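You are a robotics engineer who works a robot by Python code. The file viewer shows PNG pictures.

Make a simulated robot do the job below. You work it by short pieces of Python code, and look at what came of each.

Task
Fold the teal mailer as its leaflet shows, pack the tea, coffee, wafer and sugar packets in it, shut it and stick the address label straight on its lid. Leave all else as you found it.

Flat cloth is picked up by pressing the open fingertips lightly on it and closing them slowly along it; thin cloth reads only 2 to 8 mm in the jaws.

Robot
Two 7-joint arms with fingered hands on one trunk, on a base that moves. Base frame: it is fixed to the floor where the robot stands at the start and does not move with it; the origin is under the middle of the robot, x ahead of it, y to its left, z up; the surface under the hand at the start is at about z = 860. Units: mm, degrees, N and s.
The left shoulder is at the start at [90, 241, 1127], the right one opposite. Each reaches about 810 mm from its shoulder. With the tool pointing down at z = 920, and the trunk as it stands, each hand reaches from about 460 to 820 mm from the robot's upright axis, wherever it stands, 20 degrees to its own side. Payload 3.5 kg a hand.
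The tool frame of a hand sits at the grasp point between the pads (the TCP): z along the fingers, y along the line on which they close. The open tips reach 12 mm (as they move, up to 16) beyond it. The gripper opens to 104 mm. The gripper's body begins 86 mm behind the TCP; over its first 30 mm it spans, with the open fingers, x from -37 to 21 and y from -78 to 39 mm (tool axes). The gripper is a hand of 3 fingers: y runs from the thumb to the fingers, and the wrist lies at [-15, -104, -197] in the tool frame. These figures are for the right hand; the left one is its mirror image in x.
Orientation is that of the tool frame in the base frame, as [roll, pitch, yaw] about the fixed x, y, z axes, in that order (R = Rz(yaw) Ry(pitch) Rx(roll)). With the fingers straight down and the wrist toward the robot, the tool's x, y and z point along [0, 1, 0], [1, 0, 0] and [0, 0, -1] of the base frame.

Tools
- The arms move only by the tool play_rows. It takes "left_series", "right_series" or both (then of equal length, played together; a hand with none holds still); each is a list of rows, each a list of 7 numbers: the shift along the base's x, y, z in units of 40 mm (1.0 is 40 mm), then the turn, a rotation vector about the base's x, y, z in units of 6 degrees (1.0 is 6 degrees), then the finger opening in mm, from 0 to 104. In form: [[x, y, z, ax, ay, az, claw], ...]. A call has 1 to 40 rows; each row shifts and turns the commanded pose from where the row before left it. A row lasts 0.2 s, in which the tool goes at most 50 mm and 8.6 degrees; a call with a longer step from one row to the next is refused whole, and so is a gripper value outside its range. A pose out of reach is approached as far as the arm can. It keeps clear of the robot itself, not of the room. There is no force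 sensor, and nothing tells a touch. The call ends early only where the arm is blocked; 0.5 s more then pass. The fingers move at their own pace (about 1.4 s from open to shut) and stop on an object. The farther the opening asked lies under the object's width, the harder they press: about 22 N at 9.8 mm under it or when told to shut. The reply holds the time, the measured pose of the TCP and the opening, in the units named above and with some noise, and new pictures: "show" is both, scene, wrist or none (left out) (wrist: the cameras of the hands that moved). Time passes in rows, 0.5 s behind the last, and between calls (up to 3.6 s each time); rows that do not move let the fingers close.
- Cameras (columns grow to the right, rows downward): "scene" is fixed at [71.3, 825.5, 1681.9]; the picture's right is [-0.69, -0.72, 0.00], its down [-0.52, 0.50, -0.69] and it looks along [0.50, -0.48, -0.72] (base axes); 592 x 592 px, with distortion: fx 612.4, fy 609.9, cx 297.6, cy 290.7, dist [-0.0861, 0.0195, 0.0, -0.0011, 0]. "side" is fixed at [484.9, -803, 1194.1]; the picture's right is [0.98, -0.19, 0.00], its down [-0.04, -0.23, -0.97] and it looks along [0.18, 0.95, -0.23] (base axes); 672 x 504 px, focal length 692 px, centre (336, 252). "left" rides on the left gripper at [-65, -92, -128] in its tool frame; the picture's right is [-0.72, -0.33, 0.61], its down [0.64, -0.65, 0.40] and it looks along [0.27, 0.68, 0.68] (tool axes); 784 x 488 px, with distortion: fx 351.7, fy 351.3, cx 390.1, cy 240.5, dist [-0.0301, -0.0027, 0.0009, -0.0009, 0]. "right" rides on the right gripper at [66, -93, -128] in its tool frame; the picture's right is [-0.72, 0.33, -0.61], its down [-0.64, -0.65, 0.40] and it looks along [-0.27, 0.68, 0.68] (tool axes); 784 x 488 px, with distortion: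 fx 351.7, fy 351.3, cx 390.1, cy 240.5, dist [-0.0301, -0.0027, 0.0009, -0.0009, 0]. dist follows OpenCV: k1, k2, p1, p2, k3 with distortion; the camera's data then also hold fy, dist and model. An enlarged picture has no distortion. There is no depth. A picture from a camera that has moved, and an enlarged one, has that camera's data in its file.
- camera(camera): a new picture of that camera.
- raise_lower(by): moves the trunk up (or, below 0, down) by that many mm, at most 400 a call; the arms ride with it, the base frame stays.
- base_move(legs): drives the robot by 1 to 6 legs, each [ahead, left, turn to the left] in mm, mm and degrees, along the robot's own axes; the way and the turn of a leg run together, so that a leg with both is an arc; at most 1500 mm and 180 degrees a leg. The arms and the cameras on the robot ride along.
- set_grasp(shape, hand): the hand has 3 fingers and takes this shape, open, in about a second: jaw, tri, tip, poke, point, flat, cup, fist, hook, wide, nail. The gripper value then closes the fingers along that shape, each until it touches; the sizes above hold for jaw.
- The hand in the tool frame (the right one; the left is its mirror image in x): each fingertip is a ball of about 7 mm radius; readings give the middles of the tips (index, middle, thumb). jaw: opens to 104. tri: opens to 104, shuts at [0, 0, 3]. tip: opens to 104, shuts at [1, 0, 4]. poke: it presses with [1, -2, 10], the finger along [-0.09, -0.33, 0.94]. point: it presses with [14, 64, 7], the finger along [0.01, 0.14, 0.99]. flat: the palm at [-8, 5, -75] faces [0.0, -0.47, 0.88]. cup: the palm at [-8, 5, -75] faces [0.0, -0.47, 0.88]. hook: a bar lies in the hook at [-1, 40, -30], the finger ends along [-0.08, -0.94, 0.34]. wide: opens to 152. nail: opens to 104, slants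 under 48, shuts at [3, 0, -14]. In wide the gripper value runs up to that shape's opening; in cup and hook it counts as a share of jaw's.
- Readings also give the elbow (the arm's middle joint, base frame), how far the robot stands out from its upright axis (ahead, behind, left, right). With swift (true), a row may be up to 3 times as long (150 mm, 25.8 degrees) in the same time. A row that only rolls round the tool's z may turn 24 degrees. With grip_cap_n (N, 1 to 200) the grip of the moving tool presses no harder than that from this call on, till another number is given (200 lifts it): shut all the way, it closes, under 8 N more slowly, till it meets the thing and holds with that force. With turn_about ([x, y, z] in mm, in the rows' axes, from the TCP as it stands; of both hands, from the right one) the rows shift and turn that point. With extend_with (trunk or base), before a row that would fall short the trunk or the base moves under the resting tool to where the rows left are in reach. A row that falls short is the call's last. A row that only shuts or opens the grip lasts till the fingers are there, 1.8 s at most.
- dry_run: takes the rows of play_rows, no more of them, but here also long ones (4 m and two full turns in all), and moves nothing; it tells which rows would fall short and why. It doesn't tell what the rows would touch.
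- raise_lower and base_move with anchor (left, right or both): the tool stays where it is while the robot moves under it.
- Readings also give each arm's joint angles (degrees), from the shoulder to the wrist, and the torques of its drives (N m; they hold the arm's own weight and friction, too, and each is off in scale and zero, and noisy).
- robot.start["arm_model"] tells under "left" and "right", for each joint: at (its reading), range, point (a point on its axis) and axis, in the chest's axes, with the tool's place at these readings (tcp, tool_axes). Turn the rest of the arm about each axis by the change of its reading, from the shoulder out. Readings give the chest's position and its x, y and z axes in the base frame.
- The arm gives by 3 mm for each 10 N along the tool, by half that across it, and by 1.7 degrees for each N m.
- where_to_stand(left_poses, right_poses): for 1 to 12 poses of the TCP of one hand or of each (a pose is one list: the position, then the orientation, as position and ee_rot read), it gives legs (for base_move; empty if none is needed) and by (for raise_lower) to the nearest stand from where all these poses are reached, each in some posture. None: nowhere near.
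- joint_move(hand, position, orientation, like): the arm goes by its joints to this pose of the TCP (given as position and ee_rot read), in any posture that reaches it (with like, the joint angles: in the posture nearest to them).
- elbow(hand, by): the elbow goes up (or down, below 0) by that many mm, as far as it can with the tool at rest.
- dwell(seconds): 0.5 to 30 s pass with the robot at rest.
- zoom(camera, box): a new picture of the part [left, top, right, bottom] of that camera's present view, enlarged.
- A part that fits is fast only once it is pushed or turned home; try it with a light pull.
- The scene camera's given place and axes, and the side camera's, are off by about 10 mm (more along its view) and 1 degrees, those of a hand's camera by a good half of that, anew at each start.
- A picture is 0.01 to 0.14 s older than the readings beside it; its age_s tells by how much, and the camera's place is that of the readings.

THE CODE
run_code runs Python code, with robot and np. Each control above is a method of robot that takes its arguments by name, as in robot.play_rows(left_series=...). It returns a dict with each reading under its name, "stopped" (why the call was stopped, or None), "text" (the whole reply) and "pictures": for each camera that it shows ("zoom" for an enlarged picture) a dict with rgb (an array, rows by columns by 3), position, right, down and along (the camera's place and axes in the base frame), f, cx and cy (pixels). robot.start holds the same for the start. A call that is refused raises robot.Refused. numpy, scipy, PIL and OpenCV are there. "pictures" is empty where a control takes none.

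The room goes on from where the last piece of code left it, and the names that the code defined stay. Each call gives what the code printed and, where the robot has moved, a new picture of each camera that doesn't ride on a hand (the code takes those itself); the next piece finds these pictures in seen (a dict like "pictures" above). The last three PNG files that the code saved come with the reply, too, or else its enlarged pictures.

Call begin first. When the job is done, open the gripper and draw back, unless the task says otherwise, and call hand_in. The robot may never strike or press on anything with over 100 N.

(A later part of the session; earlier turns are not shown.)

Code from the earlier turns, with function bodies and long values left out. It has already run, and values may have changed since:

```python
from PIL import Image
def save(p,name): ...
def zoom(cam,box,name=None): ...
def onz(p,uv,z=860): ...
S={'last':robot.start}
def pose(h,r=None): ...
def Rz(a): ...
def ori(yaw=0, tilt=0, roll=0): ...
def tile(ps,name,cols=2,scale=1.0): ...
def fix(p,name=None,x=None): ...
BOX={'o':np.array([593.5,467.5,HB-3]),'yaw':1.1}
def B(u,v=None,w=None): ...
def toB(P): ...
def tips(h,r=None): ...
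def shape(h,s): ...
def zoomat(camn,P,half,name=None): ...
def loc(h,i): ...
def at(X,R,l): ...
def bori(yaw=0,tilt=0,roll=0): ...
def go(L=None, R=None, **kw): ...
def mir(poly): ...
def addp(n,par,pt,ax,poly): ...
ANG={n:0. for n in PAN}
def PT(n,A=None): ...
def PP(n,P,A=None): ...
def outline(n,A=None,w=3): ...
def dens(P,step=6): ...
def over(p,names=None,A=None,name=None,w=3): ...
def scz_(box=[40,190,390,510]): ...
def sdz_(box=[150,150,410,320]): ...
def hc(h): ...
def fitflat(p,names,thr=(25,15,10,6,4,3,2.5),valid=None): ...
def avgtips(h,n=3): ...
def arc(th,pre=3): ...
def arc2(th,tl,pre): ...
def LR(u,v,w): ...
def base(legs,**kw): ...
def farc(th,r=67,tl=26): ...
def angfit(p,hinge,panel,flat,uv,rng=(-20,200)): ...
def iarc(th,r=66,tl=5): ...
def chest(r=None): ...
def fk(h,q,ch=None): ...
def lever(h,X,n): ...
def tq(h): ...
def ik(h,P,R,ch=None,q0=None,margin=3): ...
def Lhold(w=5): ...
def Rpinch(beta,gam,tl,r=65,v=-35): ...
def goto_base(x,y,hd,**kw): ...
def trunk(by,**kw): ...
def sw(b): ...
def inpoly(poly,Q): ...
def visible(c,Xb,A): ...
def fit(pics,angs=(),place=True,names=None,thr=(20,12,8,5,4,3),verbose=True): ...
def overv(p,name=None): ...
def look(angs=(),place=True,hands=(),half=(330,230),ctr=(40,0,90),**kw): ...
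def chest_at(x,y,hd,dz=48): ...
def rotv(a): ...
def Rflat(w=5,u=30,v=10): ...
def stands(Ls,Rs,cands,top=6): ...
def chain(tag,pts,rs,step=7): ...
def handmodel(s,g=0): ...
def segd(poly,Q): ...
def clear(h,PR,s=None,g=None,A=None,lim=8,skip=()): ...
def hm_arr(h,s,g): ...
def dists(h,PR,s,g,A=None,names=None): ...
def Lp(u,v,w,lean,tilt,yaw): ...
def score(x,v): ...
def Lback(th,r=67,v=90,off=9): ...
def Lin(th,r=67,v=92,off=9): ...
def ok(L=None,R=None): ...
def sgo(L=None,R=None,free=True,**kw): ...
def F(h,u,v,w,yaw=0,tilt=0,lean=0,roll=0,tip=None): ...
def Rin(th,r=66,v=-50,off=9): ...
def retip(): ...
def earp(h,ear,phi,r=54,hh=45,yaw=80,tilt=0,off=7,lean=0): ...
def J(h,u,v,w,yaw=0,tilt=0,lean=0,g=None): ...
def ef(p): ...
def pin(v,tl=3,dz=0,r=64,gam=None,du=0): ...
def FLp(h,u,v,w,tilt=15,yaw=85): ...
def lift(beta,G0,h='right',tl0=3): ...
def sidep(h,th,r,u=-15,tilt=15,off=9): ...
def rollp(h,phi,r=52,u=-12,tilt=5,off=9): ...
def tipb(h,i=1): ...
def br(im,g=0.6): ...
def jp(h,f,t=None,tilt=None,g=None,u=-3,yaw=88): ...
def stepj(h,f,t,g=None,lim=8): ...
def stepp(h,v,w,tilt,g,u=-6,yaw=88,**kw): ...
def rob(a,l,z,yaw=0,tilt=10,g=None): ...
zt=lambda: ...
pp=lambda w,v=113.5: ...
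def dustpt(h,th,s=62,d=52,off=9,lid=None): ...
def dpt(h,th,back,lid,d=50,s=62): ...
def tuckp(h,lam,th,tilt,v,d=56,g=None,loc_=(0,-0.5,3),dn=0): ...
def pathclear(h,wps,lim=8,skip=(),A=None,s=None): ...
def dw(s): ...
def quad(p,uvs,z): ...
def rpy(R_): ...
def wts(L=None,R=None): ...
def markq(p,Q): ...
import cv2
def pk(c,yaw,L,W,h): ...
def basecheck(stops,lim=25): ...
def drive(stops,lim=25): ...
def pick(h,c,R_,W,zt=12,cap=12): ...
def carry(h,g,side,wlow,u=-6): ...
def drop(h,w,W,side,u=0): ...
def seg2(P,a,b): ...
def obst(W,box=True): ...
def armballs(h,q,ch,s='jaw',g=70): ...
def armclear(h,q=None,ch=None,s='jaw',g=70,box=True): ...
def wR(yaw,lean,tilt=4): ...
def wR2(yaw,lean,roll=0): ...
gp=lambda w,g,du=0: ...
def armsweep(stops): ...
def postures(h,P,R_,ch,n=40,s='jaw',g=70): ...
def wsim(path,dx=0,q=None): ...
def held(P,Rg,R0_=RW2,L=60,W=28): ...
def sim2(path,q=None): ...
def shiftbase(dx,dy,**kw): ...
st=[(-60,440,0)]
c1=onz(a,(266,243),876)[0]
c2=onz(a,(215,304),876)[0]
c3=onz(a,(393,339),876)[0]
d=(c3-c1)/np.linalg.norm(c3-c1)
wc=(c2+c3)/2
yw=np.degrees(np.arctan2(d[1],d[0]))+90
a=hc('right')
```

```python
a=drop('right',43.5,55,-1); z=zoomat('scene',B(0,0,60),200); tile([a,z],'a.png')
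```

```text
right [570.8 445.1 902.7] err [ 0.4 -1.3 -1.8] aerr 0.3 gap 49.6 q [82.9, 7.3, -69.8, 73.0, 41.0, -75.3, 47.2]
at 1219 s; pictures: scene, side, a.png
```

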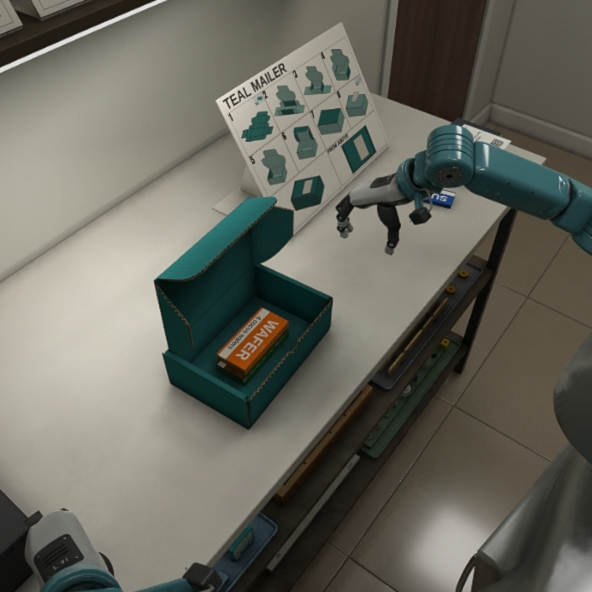

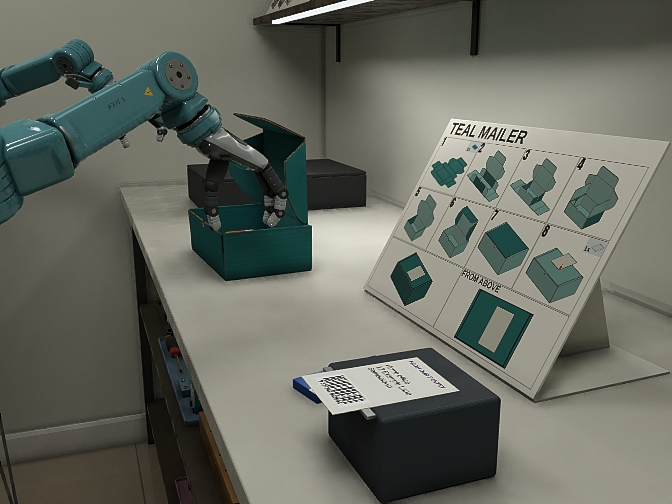

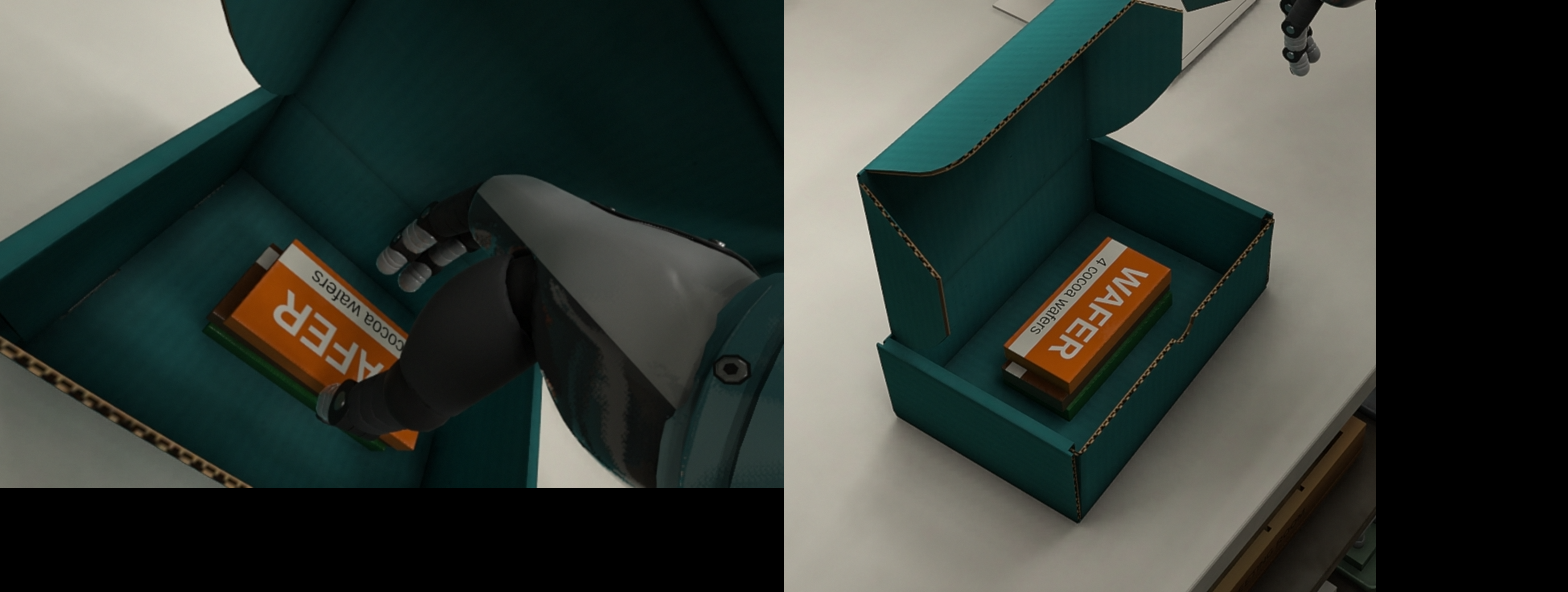

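```python
sgo(R=[((500,40,1010),ori(5,5),70)],v=30)
st=[(-20,230,0)]; print(armsweep(st)); drive(st)
a=hc('right'); z=zoomat('scene',[640,-200,880],200); tile([a,z],'a.png'); print(pose('right')[0],pose('left')[0])
```

```text
right [ 499.8   39.1 1010. ] err [-0.2 -0.9  0. ] aerr 0.1 gap 70.1 q [76.0, 70.7, -48.4, 102.1, 70.6, -70.1, 21.7]
{}
base [-21.0, 228.3, -1.3] None
[ 536.8 -178.9 1008. ] [ 409.8  617.  1048.5]
at 1222 s; pictures: scene, side, a.png
```

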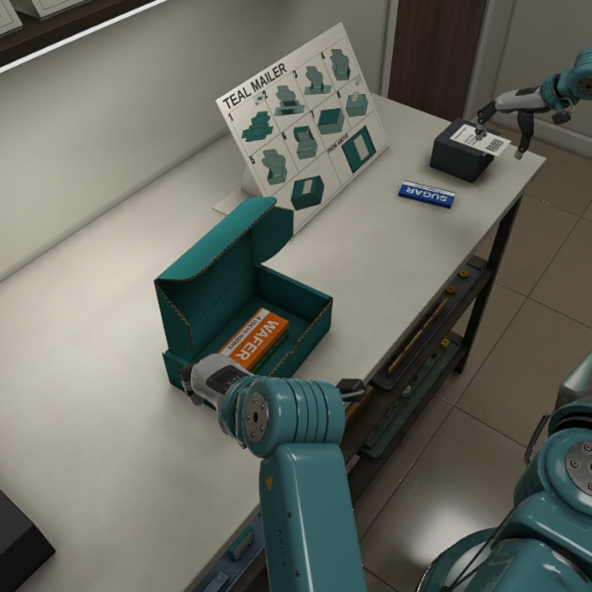

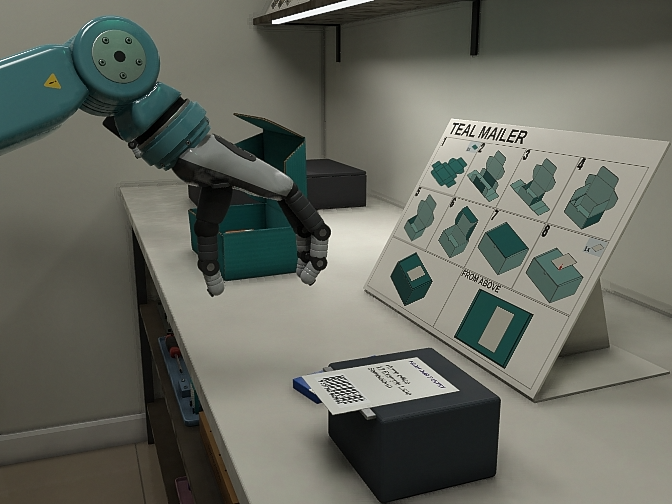

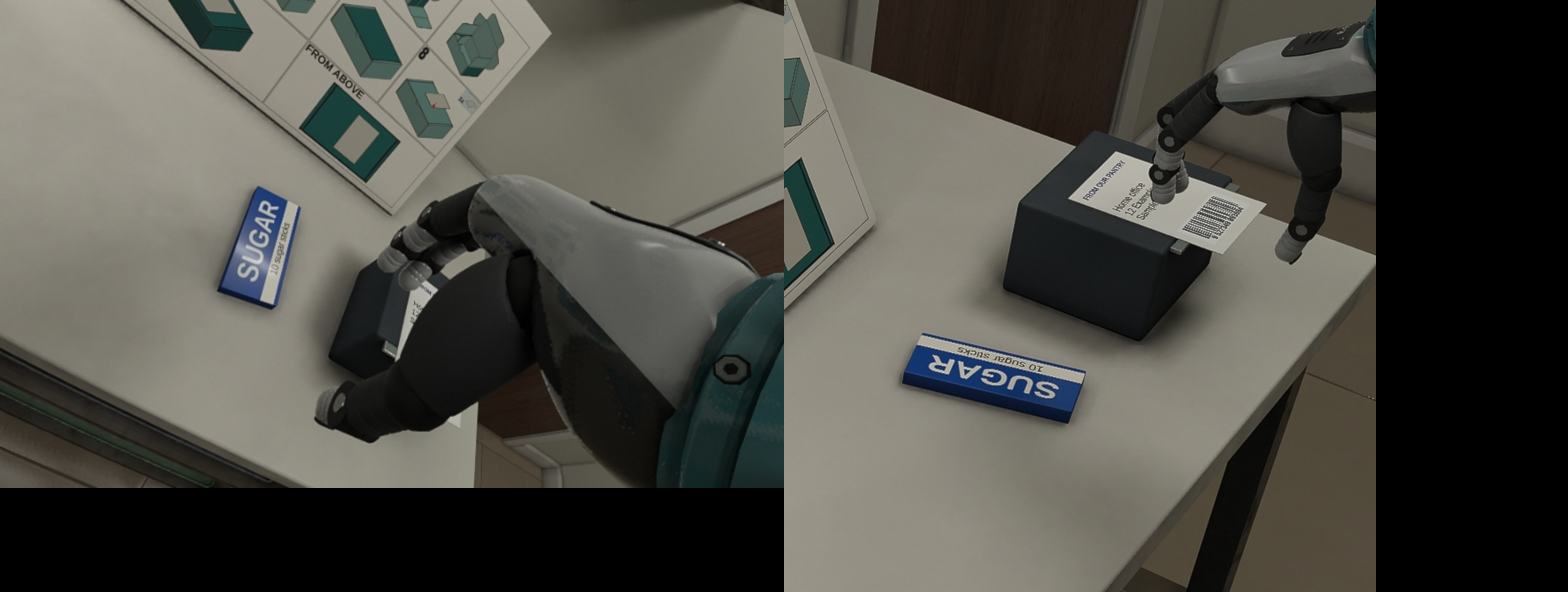

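```python
sc_,sy,SQ=quad(a,[(258,186),(300,205),(275,305),(218,288)],874)
quad(z,[(922-784,333),(1086-784,372),(1070-784,413),(902-784,372)],874)
print(np.round(onz(z,(1069-784,423),861)[0],1), np.round(onz(z,(902-784,383),861)[0],1))
z2=zoom('right',[280,40,480,200]); z2['hand']='right'; z2=fix(z2); z3=zoomat('side',[880,-90,930],90); tile([z2,z3],'a.png')
```

```text
[[675.8, -63.0], [697.0, -103.1], [591.5, -149.9], [570.4, -107.9]] ctr [ 633.7 -106.   874. ] sides [ 45.4 115.5  47.  114.7] yaw 23.5
[[696.5, -101.0], [591.8, -147.5], [572.8, -103.5], [677.8, -56.9]] ctr [ 634.7 -102.2  874. ] sides [114.5  47.9 114.9  47.9] yaw 24.0
[ 574.9 -109.4  861. ] [679.7 -61.7 861. ]
at 1222 s; pictures: a.png
```

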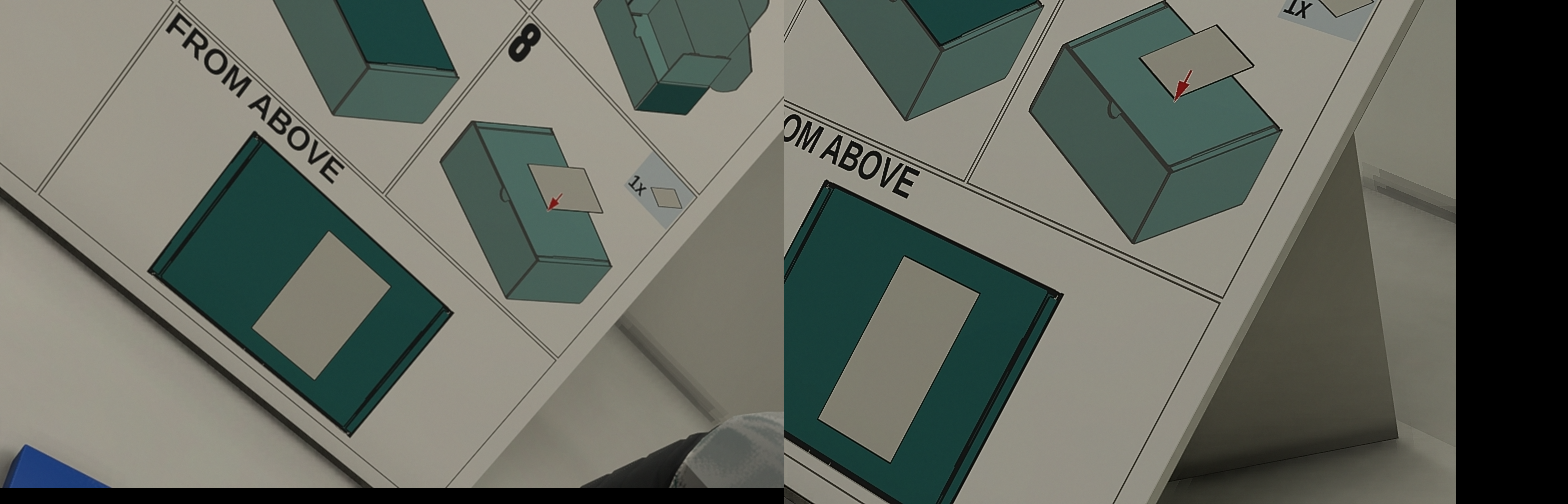

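```python
src=np.float32([(254,131),(454,313),(350,437),(148,271)]); dst=np.float32([(-118,78),(118,78),(118,-78),(-118,-78)])
Hh=cv2.getPerspectiveTransform(src,dst); lab=cv2.perspectiveTransform(np.float32([[(329,231),(391,287),(315,380),(251,328)]]),Hh)[0]; print(np.round(lab,1),lab.mean(0))
Hv=cv2.getPerspectiveTransform(src,np.float32([(400+3*x,300-3*y) for x,y in dst])); Image.fromarray(cv2.warpPerspective(z2['rgb'],Hv,(800,600))).save('a.png')
for yw in (sy-90,sy+90):
    Rs=[(np.array([633.7,-106,873.]),ori(yw,0))]
    print(yw); stands([],Rs,[(-21,228,-1,10),(-21,100,-1,10),(50,100,-20,10),(100,0,0,10),(100,0,20,10)],top=5)
```

```text
[[-16.9  56.9]
 [ 57.4  56.7]
 [ 57.5 -56.8]
 [-17.7 -57.8]] [20.1 -0.3]
-66.47844025095748
0 19 (-21, 228, -1, 10)
0 17 (50, 100, -20, 10)
0 13 (-21, 100, -1, 10)
0 10 (100, 0, 20, 10)
0 8 (100, 0, 0, 10)
    ('r', [77.0, 26.0, -56.0, 64.0, 23.0, -101.0, 88.0], [324.0, -128.0, 1037.0])
113.52155974904252
0 36 (100, 0, 20, 10)
0 28 (100, 0, 0, 10)
43 15 (-21, 100, -1, 10)
51 15 (50, 100, -20, 10)
64 14 (-21, 228, -1, 10)
    ('r', [58.0, 59.0, -44.0, 96.0, 104.0, -84.0, -65.0], [482.0, -380.0, 1035.0])
at 1222 s; pictures: a.png
```

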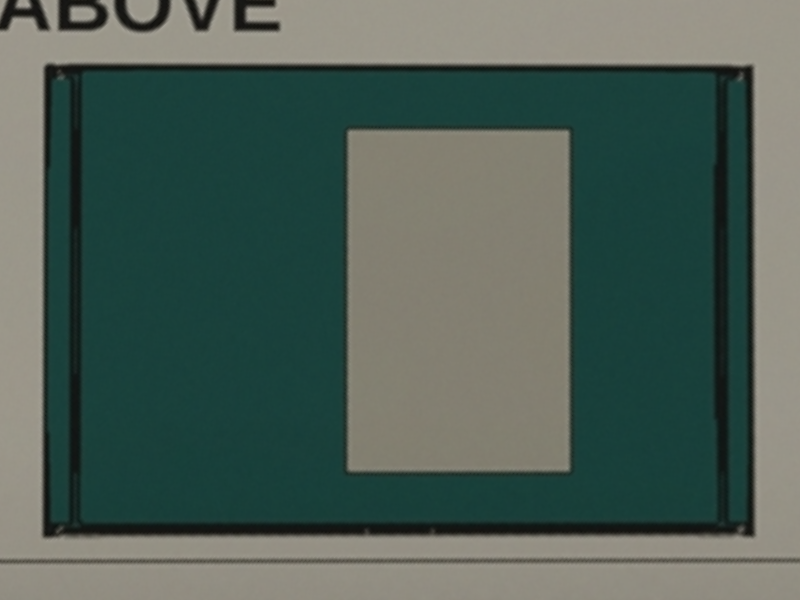

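```python
RS=ori(sy-90,0)
sgo(R=[((590,-110,1000),ori(-30,0),66),((633.7,-106,935),RS,66)],v=25); print(armclear('right'))
a=hc('right'); save(a,'a.png')
```

```text
right [ 633.4 -104.9  937.4] err [-0.3  1.1  2.4] aerr 0.1 gap 65.9 q [85.4, 26.5, -61.4, 64.8, 30.0, -104.9, 88.1]
{'board': (153, 'Itip'), 'strut': (165, 'Itip'), 'foot': (155, 'Itip'), 'wall': (447, 'cam'), 'shelf': (249, 'wr'), 'box': (280, 'cam'), 'table': (142, 'arm')}
at 1225 s; pictures: scene, side, a.png
```

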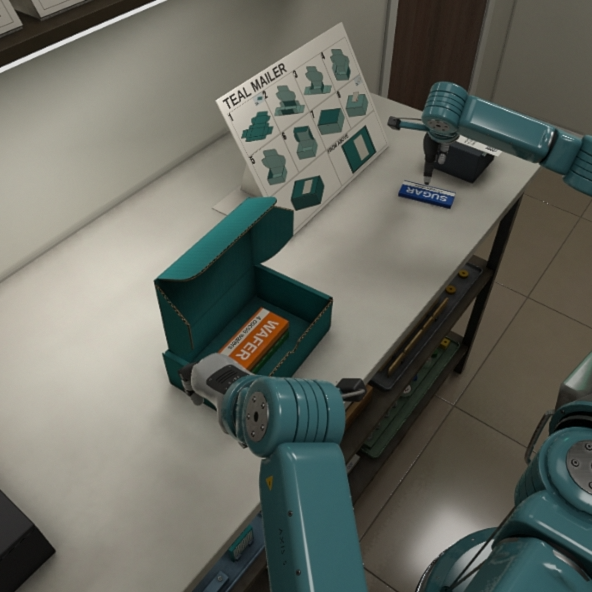

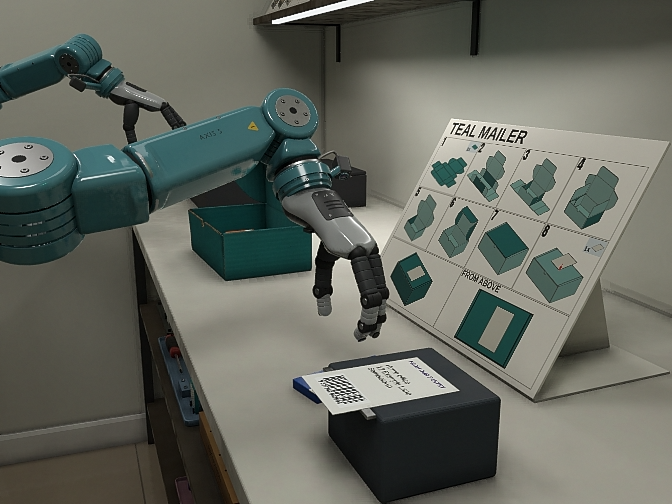

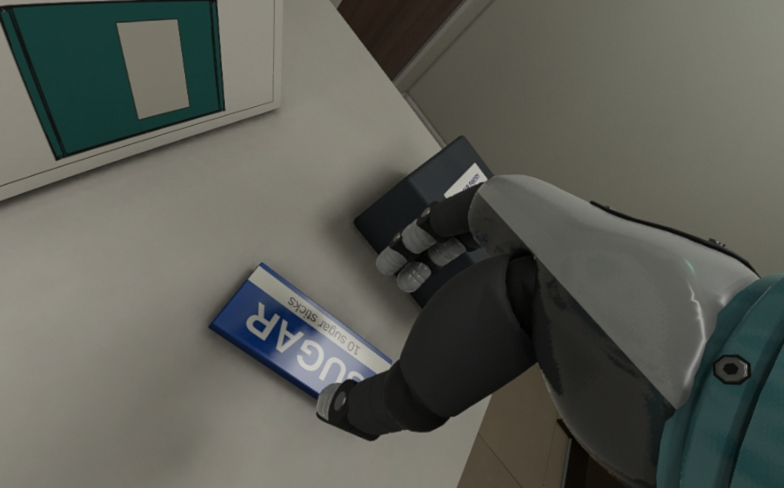

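```python
c1=onz(a,(262,262),874)[0]; c2=onz(a,(211,322),874)[0]; c3=onz(a,(392,359),874)[0]; print(c1,c2,c3)
d=(c3-c1)/np.linalg.norm(c3-c1); wc=(c1+c2)/2+d*57.5; print(wc,np.degrees(np.arctan2(d[1],d[0])))
pick('right',wc,RS,47,zt=11.5)
sgo(R=[((620,-90,985),RS,35),((540,-60,1000),ori(-20,0),35),((500,-30,1000),bori(0,0),35)],v=25); print(S['last']['right_finger_gap'])
a=hc('right'); save(a,'a.png')
st=[(-60,440,0)]; print(armsweep(st),basecheck(st))
```

```text
[ 698.5 -103.5  874. ] [680.1 -60.2 874. ] [ 596.3 -149.9  874. ]
[ 637.  -105.6  874. ] -155.55599976122312
gap 43.0 [[654.6, -129.4, 868.1], [639.2, -137.5, 868.2], [626.2, -78.2, 868.1]]
gap 42.6
right [502.  -29.2 998.5] err [ 2.   0.8 -1.5] aerr 0.4 gap 41.5 q [77.6, 56.4, -50.0, 116.6, 64.2, -84.7, 36.6]
41.5
{} {}
at 1233 s; pictures: scene, side, a.png
```

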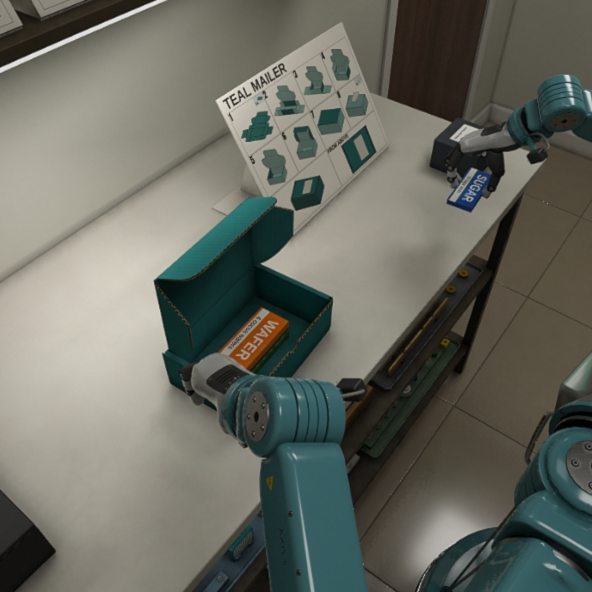

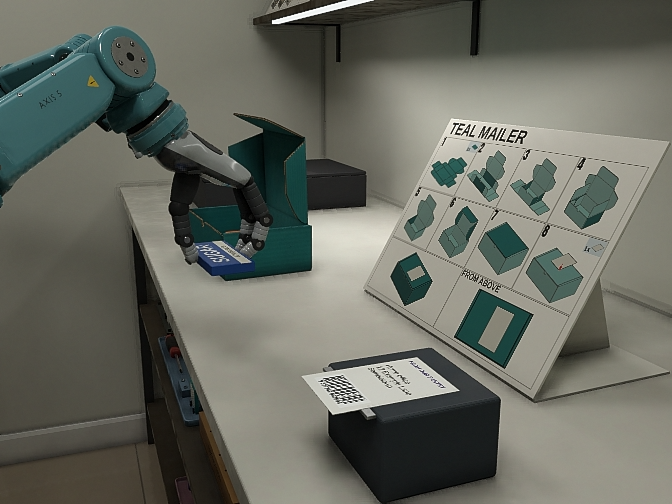

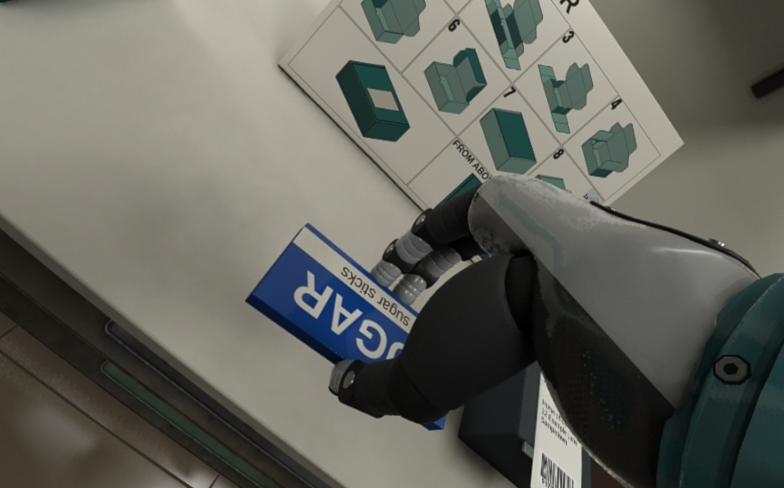

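```python
sgo(R=[((560,-30,995),bori(0,0),35)],v=25,quiet=True)
drive(st); print(S['last']['right_finger_gap'],pose('right')[0])
sgo(R=carry('right',35,-1,74,0),v=20)
ps=look((),True,hands=('right',),ctr=(0,0,60),half=(220,200))
```

```text
base [-59.0, 434.8, -1.2] None
41.5 [519.  176.2 995.9]
right [571.3 443.4 933.2] err [ 0.9 -3.  -1.8] aerr 0.3 gap 42.4 q [84.8, 5.5, -66.8, 72.7, 41.7, -78.4, 45.2]
fit [570.  446.6  13.4] {} inl 764/1409 rms 1.18
at 1242 s; pictures: scene, side, a.png
```

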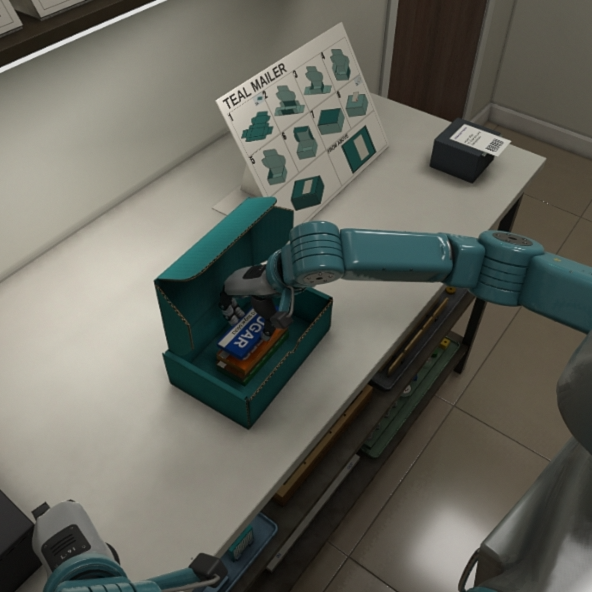

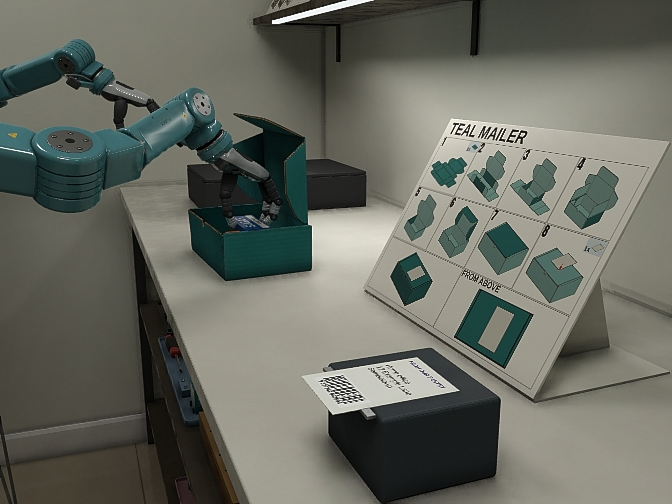

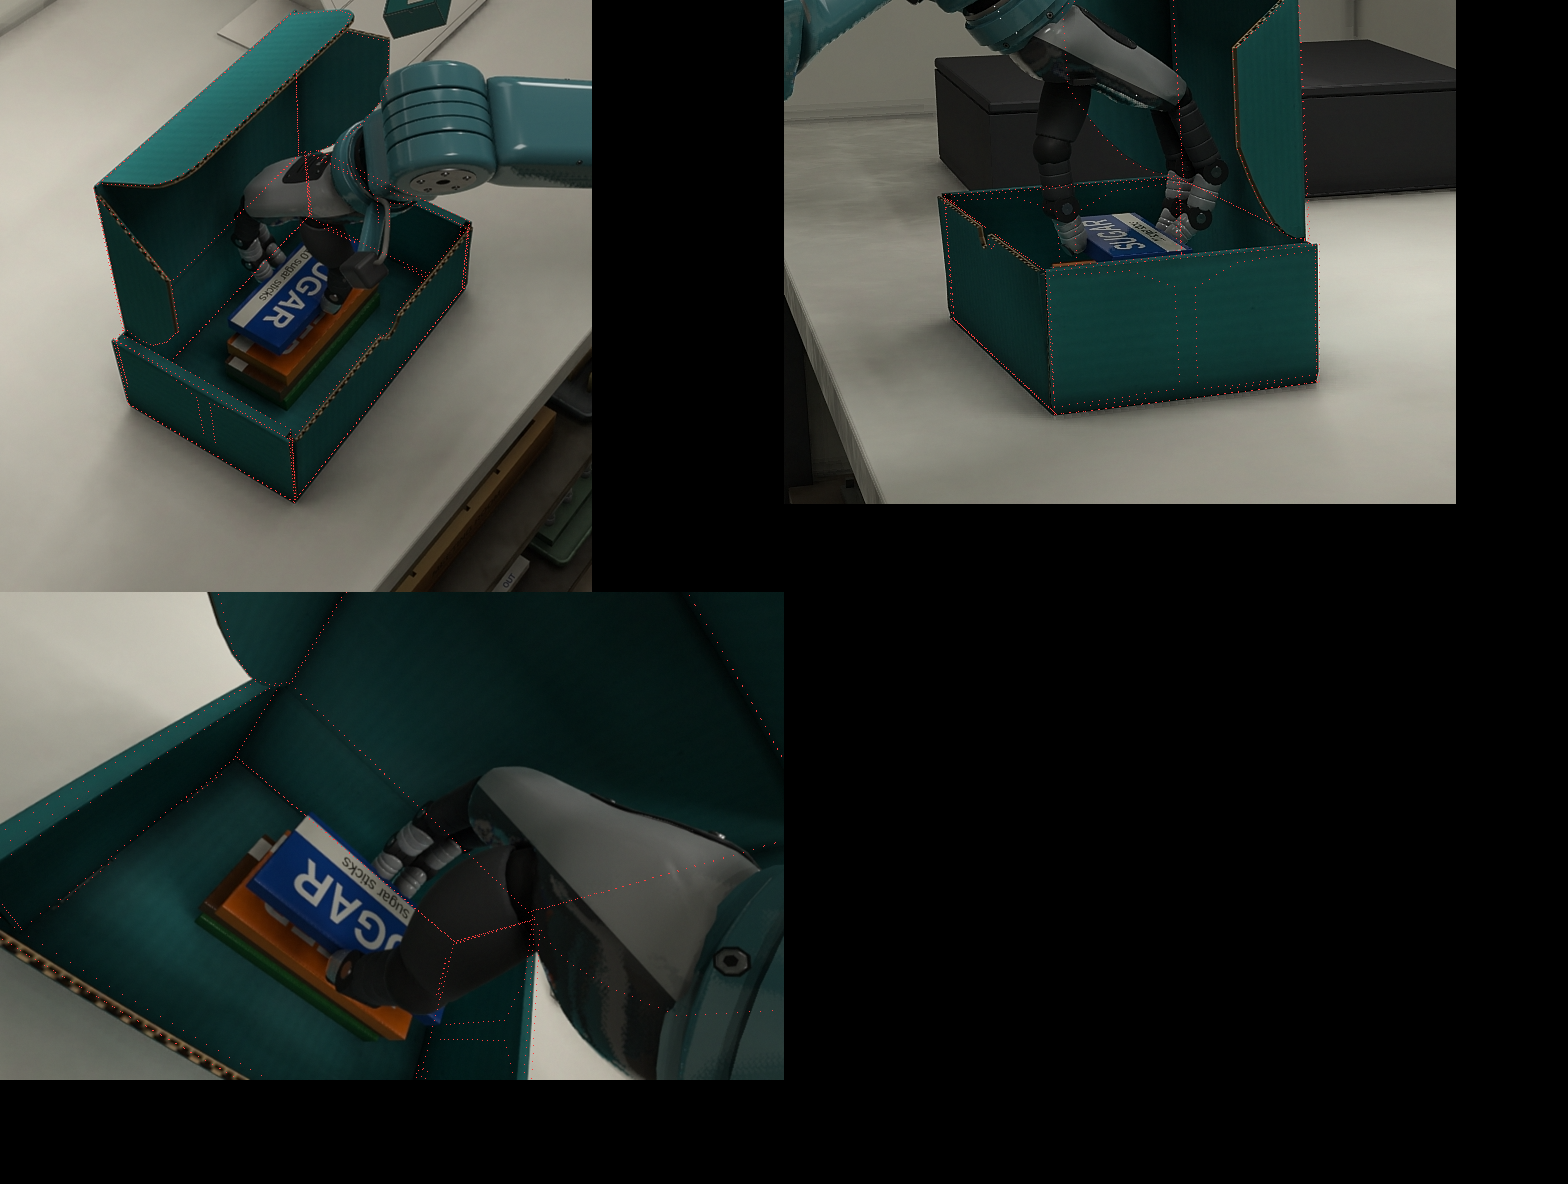

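```python
a=drop('right',59.5,47,-1,u=-1); z=zoomat('scene',B(0,0,60),200); z1=zoomat('side',B(0,0,90),160); tile([a,z,z1],'a.png')
```

```text
right [568.2 446.8 921.1] err [-0.8  0.4  0.6] aerr 0.4 gap 42.8 q [83.8, 4.8, -67.5, 72.3, 40.6, -78.3, 46.2]
at 1249 s; pictures: scene, side, a.png
```

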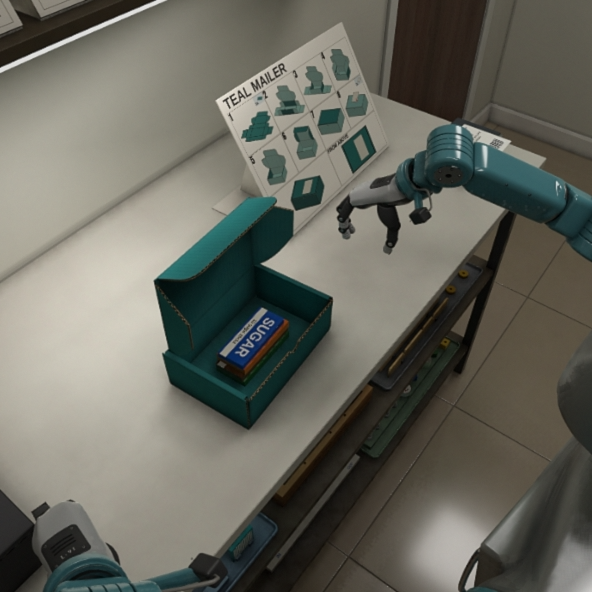

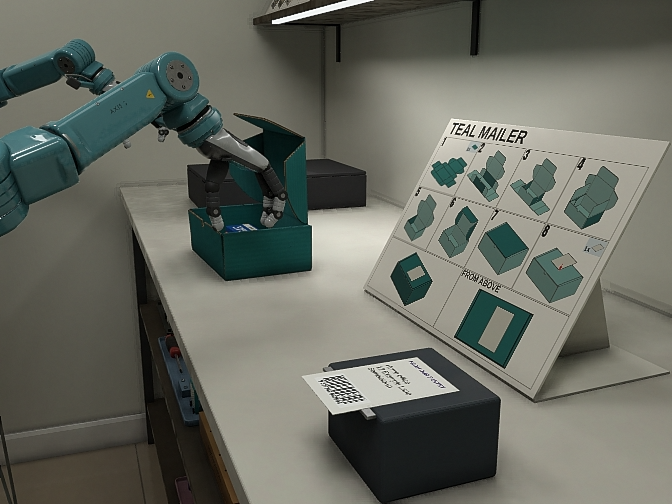

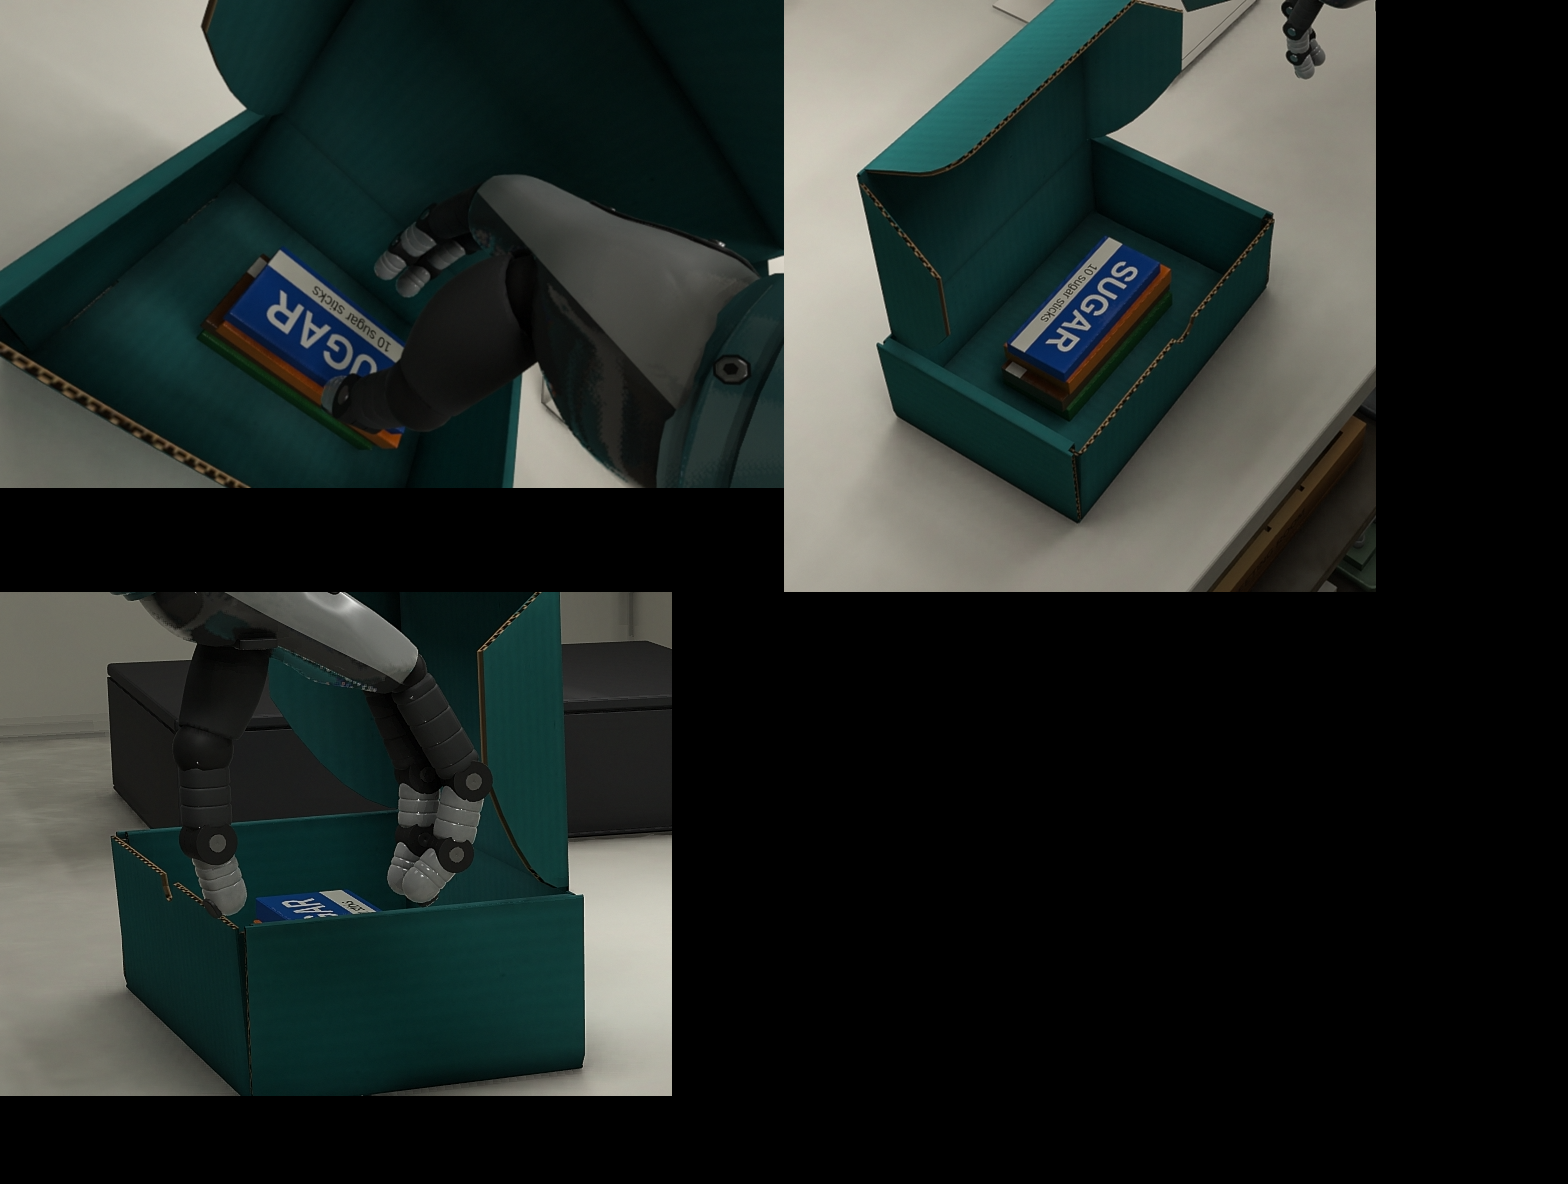

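```python
def fA(lam,thL,thR): 
    A=dict(ANG); A['lid']=lam+90-ANG['back']; A['dustL']=thL; A['dustR']=thR; return A
def fp(h,lam,th,rel,g=0,s=104,d=50,bk=0,psi=0,dwn=0,off=0):
    sg=1 if h=='left' else -1; n='dust'+h[0].upper(); A=fA(lam,th,th); R_,t=PT(n,A)
    X=R_@np.array([155.5+s,sg*(107.5+d),1.5+off])+t
    R2,_=PT(n,fA(lam,th+psi,th+psi)); es=R2@[1,0,0]; ed=R2@[0,sg,0]; y=R2@[0,0,1.]
    z=-np.cos(np.radians(rel))*ed-np.sin(np.radians(rel))*es; Rt=Rz(BOX['yaw'])@np.c_[np.cross(y,z),y,z]
    return (at(B(X-[0,0,dwn]),Rt,[0,-0.5,3.5+bk]),Rt,g)
for h in ('left','right'):
    th0=ANG['dust'+h[0].upper()]
    for lam,th,rel,g,bk in ((2,th0,35,45,60),(2,th0,35,45,0),(2,100,35,3,0),(20,100,40,3,0),(40,96,48,3,0),(50,94,53,3,0),(55,93,56,3,0),(55,93,56,30,0)):
        P=fp(h,lam,th,rel,g,bk=bk); print(h,lam,round(th),rel,g,np.round(toB(P[0][None])[0]),clear(h,P[:2],s='jaw',g=g,A=fA(lam,th,th),lim=14,skip=('dustL','dustR') if g<10 else ()))
key=lambda h:[fp(h,2,ANG['dust'+h[0].upper()],35,bk=60)[:2],fp(h,2,ANG['dust'+h[0].upper()],35)[:2]]+[fp(h,*x)[:2] for x in ((2,100,35),(20,100,40),(40,96,48),(55,93,56))]
def bst(u,v=0,dh=0,dz=10): P=B(u,v,0); return (round(P[0]),round(P[1]),round(BOX['yaw']+dh),dz)
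stands(key('left'),key('right'),[bst(u,0,0,dz) for u in (-500,-550,-600,-650) for dz in (10,60)])
```

```text
left 2 79 35 45 [-29. 126. 217.] 
left 2 79 35 45 [ 20. 116. 185.] 
left 2 100 35 3 [ 20.  97. 185.] 
left 20 100 40 3 [ -9.  97. 162.] 
left 40 96 48 3 [-32. 100. 128.] 
left 50 94 53 3 [-39. 102. 109.] mid-tuck:10 palm-tuck:11 idx-front:13
left 55 93 56 3 [-41. 103.  99.] idx-front:1 thumb-sideL:6 thumb-topL:6 palm-tuck:7 mid-tuck:7 Ttip-sideL:8 Ttip-topL:8 thumb-inL:8 Ttip-inL:8 thumb-front:10 Itip-topL:10 Itip-inL:10 thumb-efL:11 idx-topL:11 idx-inL:11 Ttip-efL:13 cam-table:13
left 55 93 56 30 [-41. 103.  99.] idx-front:1 palm-tuck:7 mid-tuck:7 Ttip-sideL:9 Ttip-topL:9 thumb-sideL:10 thumb-topL:10 idx-dustL:11 Mtip-dustL:12 Ttip-dustL:12 Itip-dustL:13 Ttip-inL:13 cam-table:13 thumb-front:14
right 2 52 35 45 [ -10. -169.  218.] 
right 2 52 35 45 [  30. -139.  185.] 
right 2 100 35 3 [ 20. -97. 185.] 
right 20 100 40 3 [ -9. -97. 162.] 
right 40 96 48 3 [ -32. -100.  128.] 
right 50 94 53 3 [ -39. -102.  109.] mid-tuck:10 palm-tuck:11 idx-front:13
right 55 93 56 3 [ -41. -103.   99.] idx-front:1 thumb-sideR:6 thumb-topR:6 palm-tuck:7 mid-tuck:7 thumb-inR:7 Ttip-topR:8 Ttip-inR:8 Ttip-sideR:9 thumb-front:10 thumb-efR:11 Itip-topR:12 Itip-inR:12 Ttip-efR:13 idx-topR:13 idx-inR:13 cam-table:13
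right 55 93 56 30 [ -41. -103.   99.] idx-front:1 palm-tuck:7 mid-tuck:7 Ttip-sideR:8 Ttip-topR:8 thumb-sideR:9 thumb-topR:9 idx-dustR:11 Ttip-inR:11 Mtip-dustR:12 Ttip-dustR:12 Itip-dustR:13 thumb-inR:13 cam-table:13 thumb-front:14
0 35 (-62, 296, 13, 60)
0 26 (-62, 296, 13, 10)
0 24 (-14, 308, 13, 60)
0 16 (-14, 308, 13, 10)
0 13 (35, 319, 13, 60)
0 5 (35, 319, 13, 10)
    ('l', [75.0, 45.0, -56.0, 100.0, 83.0, -46.0, -75.0], [118.0, 788.0, 1113.0])
    ('l', [74.0, 37.0, -57.0, 85.0, 86.0, -44.0, -87.0], [148.0, 760.0, 1101.0])
    ('l', [75.0, 33.0, -61.0, 96.0, 42.0, -48.0, -37.0], [164.0, 741.0, 1095.0])
    ('l', [61.0, 37.0, -59.0, 107.0, 16.0, -41.0, -27.0], [124.0, 750.0, 1045.0])
    ('l', [45.0, 38.0, -54.0, 109.0, -7.0, -26.0, -24.0], [76.0, 746.0, 998.0])
    ('l', [34.0, 35.0, -47.0, 104.0, -22.0, -13.0, -23.0], [46.0, 727.0, 964.0])
    ('r', [76.0, 34.0, -41.0, 65.0, 110.0, -79.0, -127.0], [339.0, -14.0, 1112.0])
    ('r', [80.0, 23.0, -44.0, 47.0, 108.0, -78.0, -137.0], [353.0, 41.0, 1120.0])
    ('r', [71.0, 30.0, -57.0, 95.0, 42.0, -50.0, -41.0], [334.0, 8.0, 1081.0])
    ('r', [58.0, 34.0, -55.0, 107.0, 17.0, -41.0, -32.0], [301.0, -19.0, 1032.0])
    ('r', [43.0, 35.0, -51.0, 108.0, -3.0, -25.0, -30.0], [256.0, -38.0, 988.0])
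    ('r', [34.0, 33.0, -46.0, 104.0, -16.0, -12.0, -31.0], [222.0, -36.0, 959.0])
at 1249 s; pictures: none, as the robot has not moved
```

```python
sgo(L=[rob(430,360,1060,0,20,45)],R=[rob(450,-340,1060,0,20,45)],v=30)
s_=bst(-630); st=[(s_[0],s_[1],13)]; print(st,armsweep(st)); drive(st); trunk(45)
print(np.round(toB(np.array([pose('left')[0],pose('right')[0]]))))
ps=look(('dustL','dustR','tuck','lid'),True,ctr=(20,0,120),half=(260,230))
```

```text
left [ 379.8  784.7 1060.6] err [ 1.5 -1.5  0.6] aerr 0.4 gap 44.8 q [101.7, 101.7, -71.8, 143.2, 64.6, -60.6, 49.8]
right [ 385.3   86.1 1062.8] err [1.6 0.1 2.8] aerr 0.2 gap 46.2 q [67.0, 95.8, -38.7, 142.3, 60.3, -62.2, 57.5]
[(-43, 301, 13)] {}
base [-48.5, 302.9, -1.4] None
base [-47.3, 303.2, 13.0] None
trunk [6.1, 315.0, 1184.2] None
[[-196.  361.  247.]
 [-177. -338.  247.]]
fit [570.  447.   12.9] {'dustL': 82.1, 'dustR': 55.1, 'tuck': 66.5, 'lid': 0.5} inl 759/1310 rms 1.03
at 1256 s; pictures: scene, side, a.png
```

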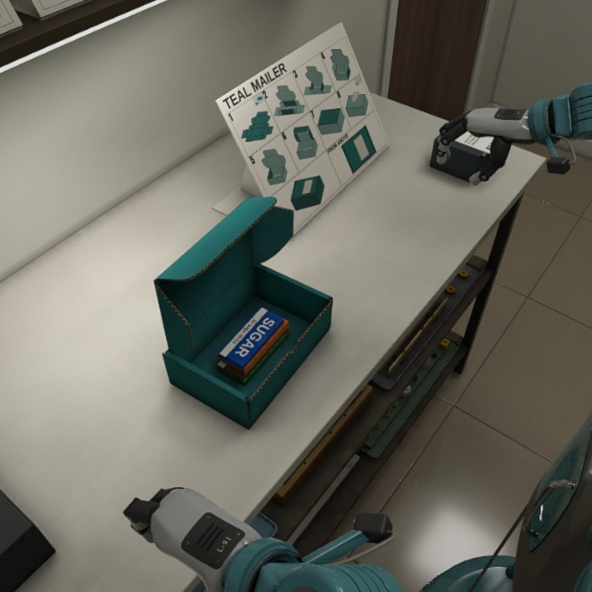

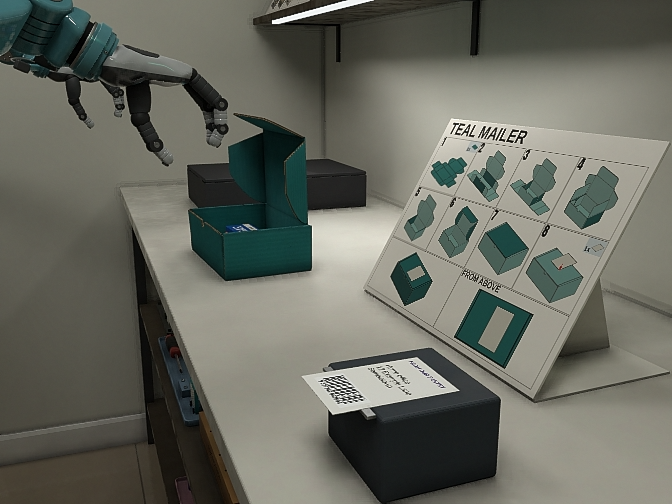

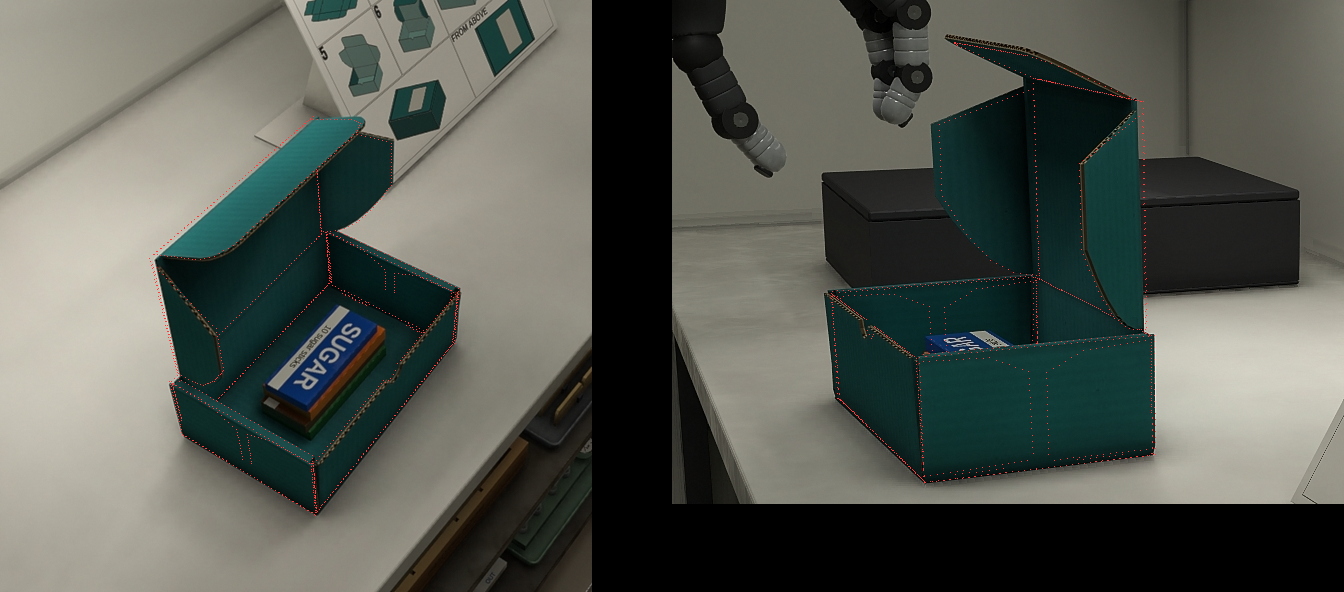

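```python
ANG.update(lid=2.3,dustL=78.8,dustR=52.3,tuck=61.1); BOX['yaw']=13.3
S0=106; D0=50
def pre(h,bk,g=45):
    th=ANG['dust'+h[0].upper()]; return fp(h,2,th,35,g,s=S0,d=D0,bk=bk,psi=(0 if h=='left' else 12))
Lw=[pre('left',130),pre('left',70)]; Rw=[pre('right',130),pre('right',70)]
print(pathclear('left',Lw,lim=25),pathclear('right',Rw,lim=25))
sgo(L=Lw,R=Rw,v=25)
ps=look((),False,hands=('left','right'),ctr=(20,0,120),half=(260,230))
```

```text
{} {}
left [ 504.1  560.5 1084.3] err [-0.1 -2.  -1.5] aerr 0.2 gap 44.8 q [74.0, 48.1, -54.0, 107.5, 80.2, -47.1, -69.7]
right [ 584.6  282.8 1087.5] err [-0.5  0.1  1.2] aerr 0.4 gap 46.2 q [68.2, 42.7, -38.2, 90.6, 101.4, -65.0, -104.2]
at 1260 s; pictures: scene, side, a.png
```

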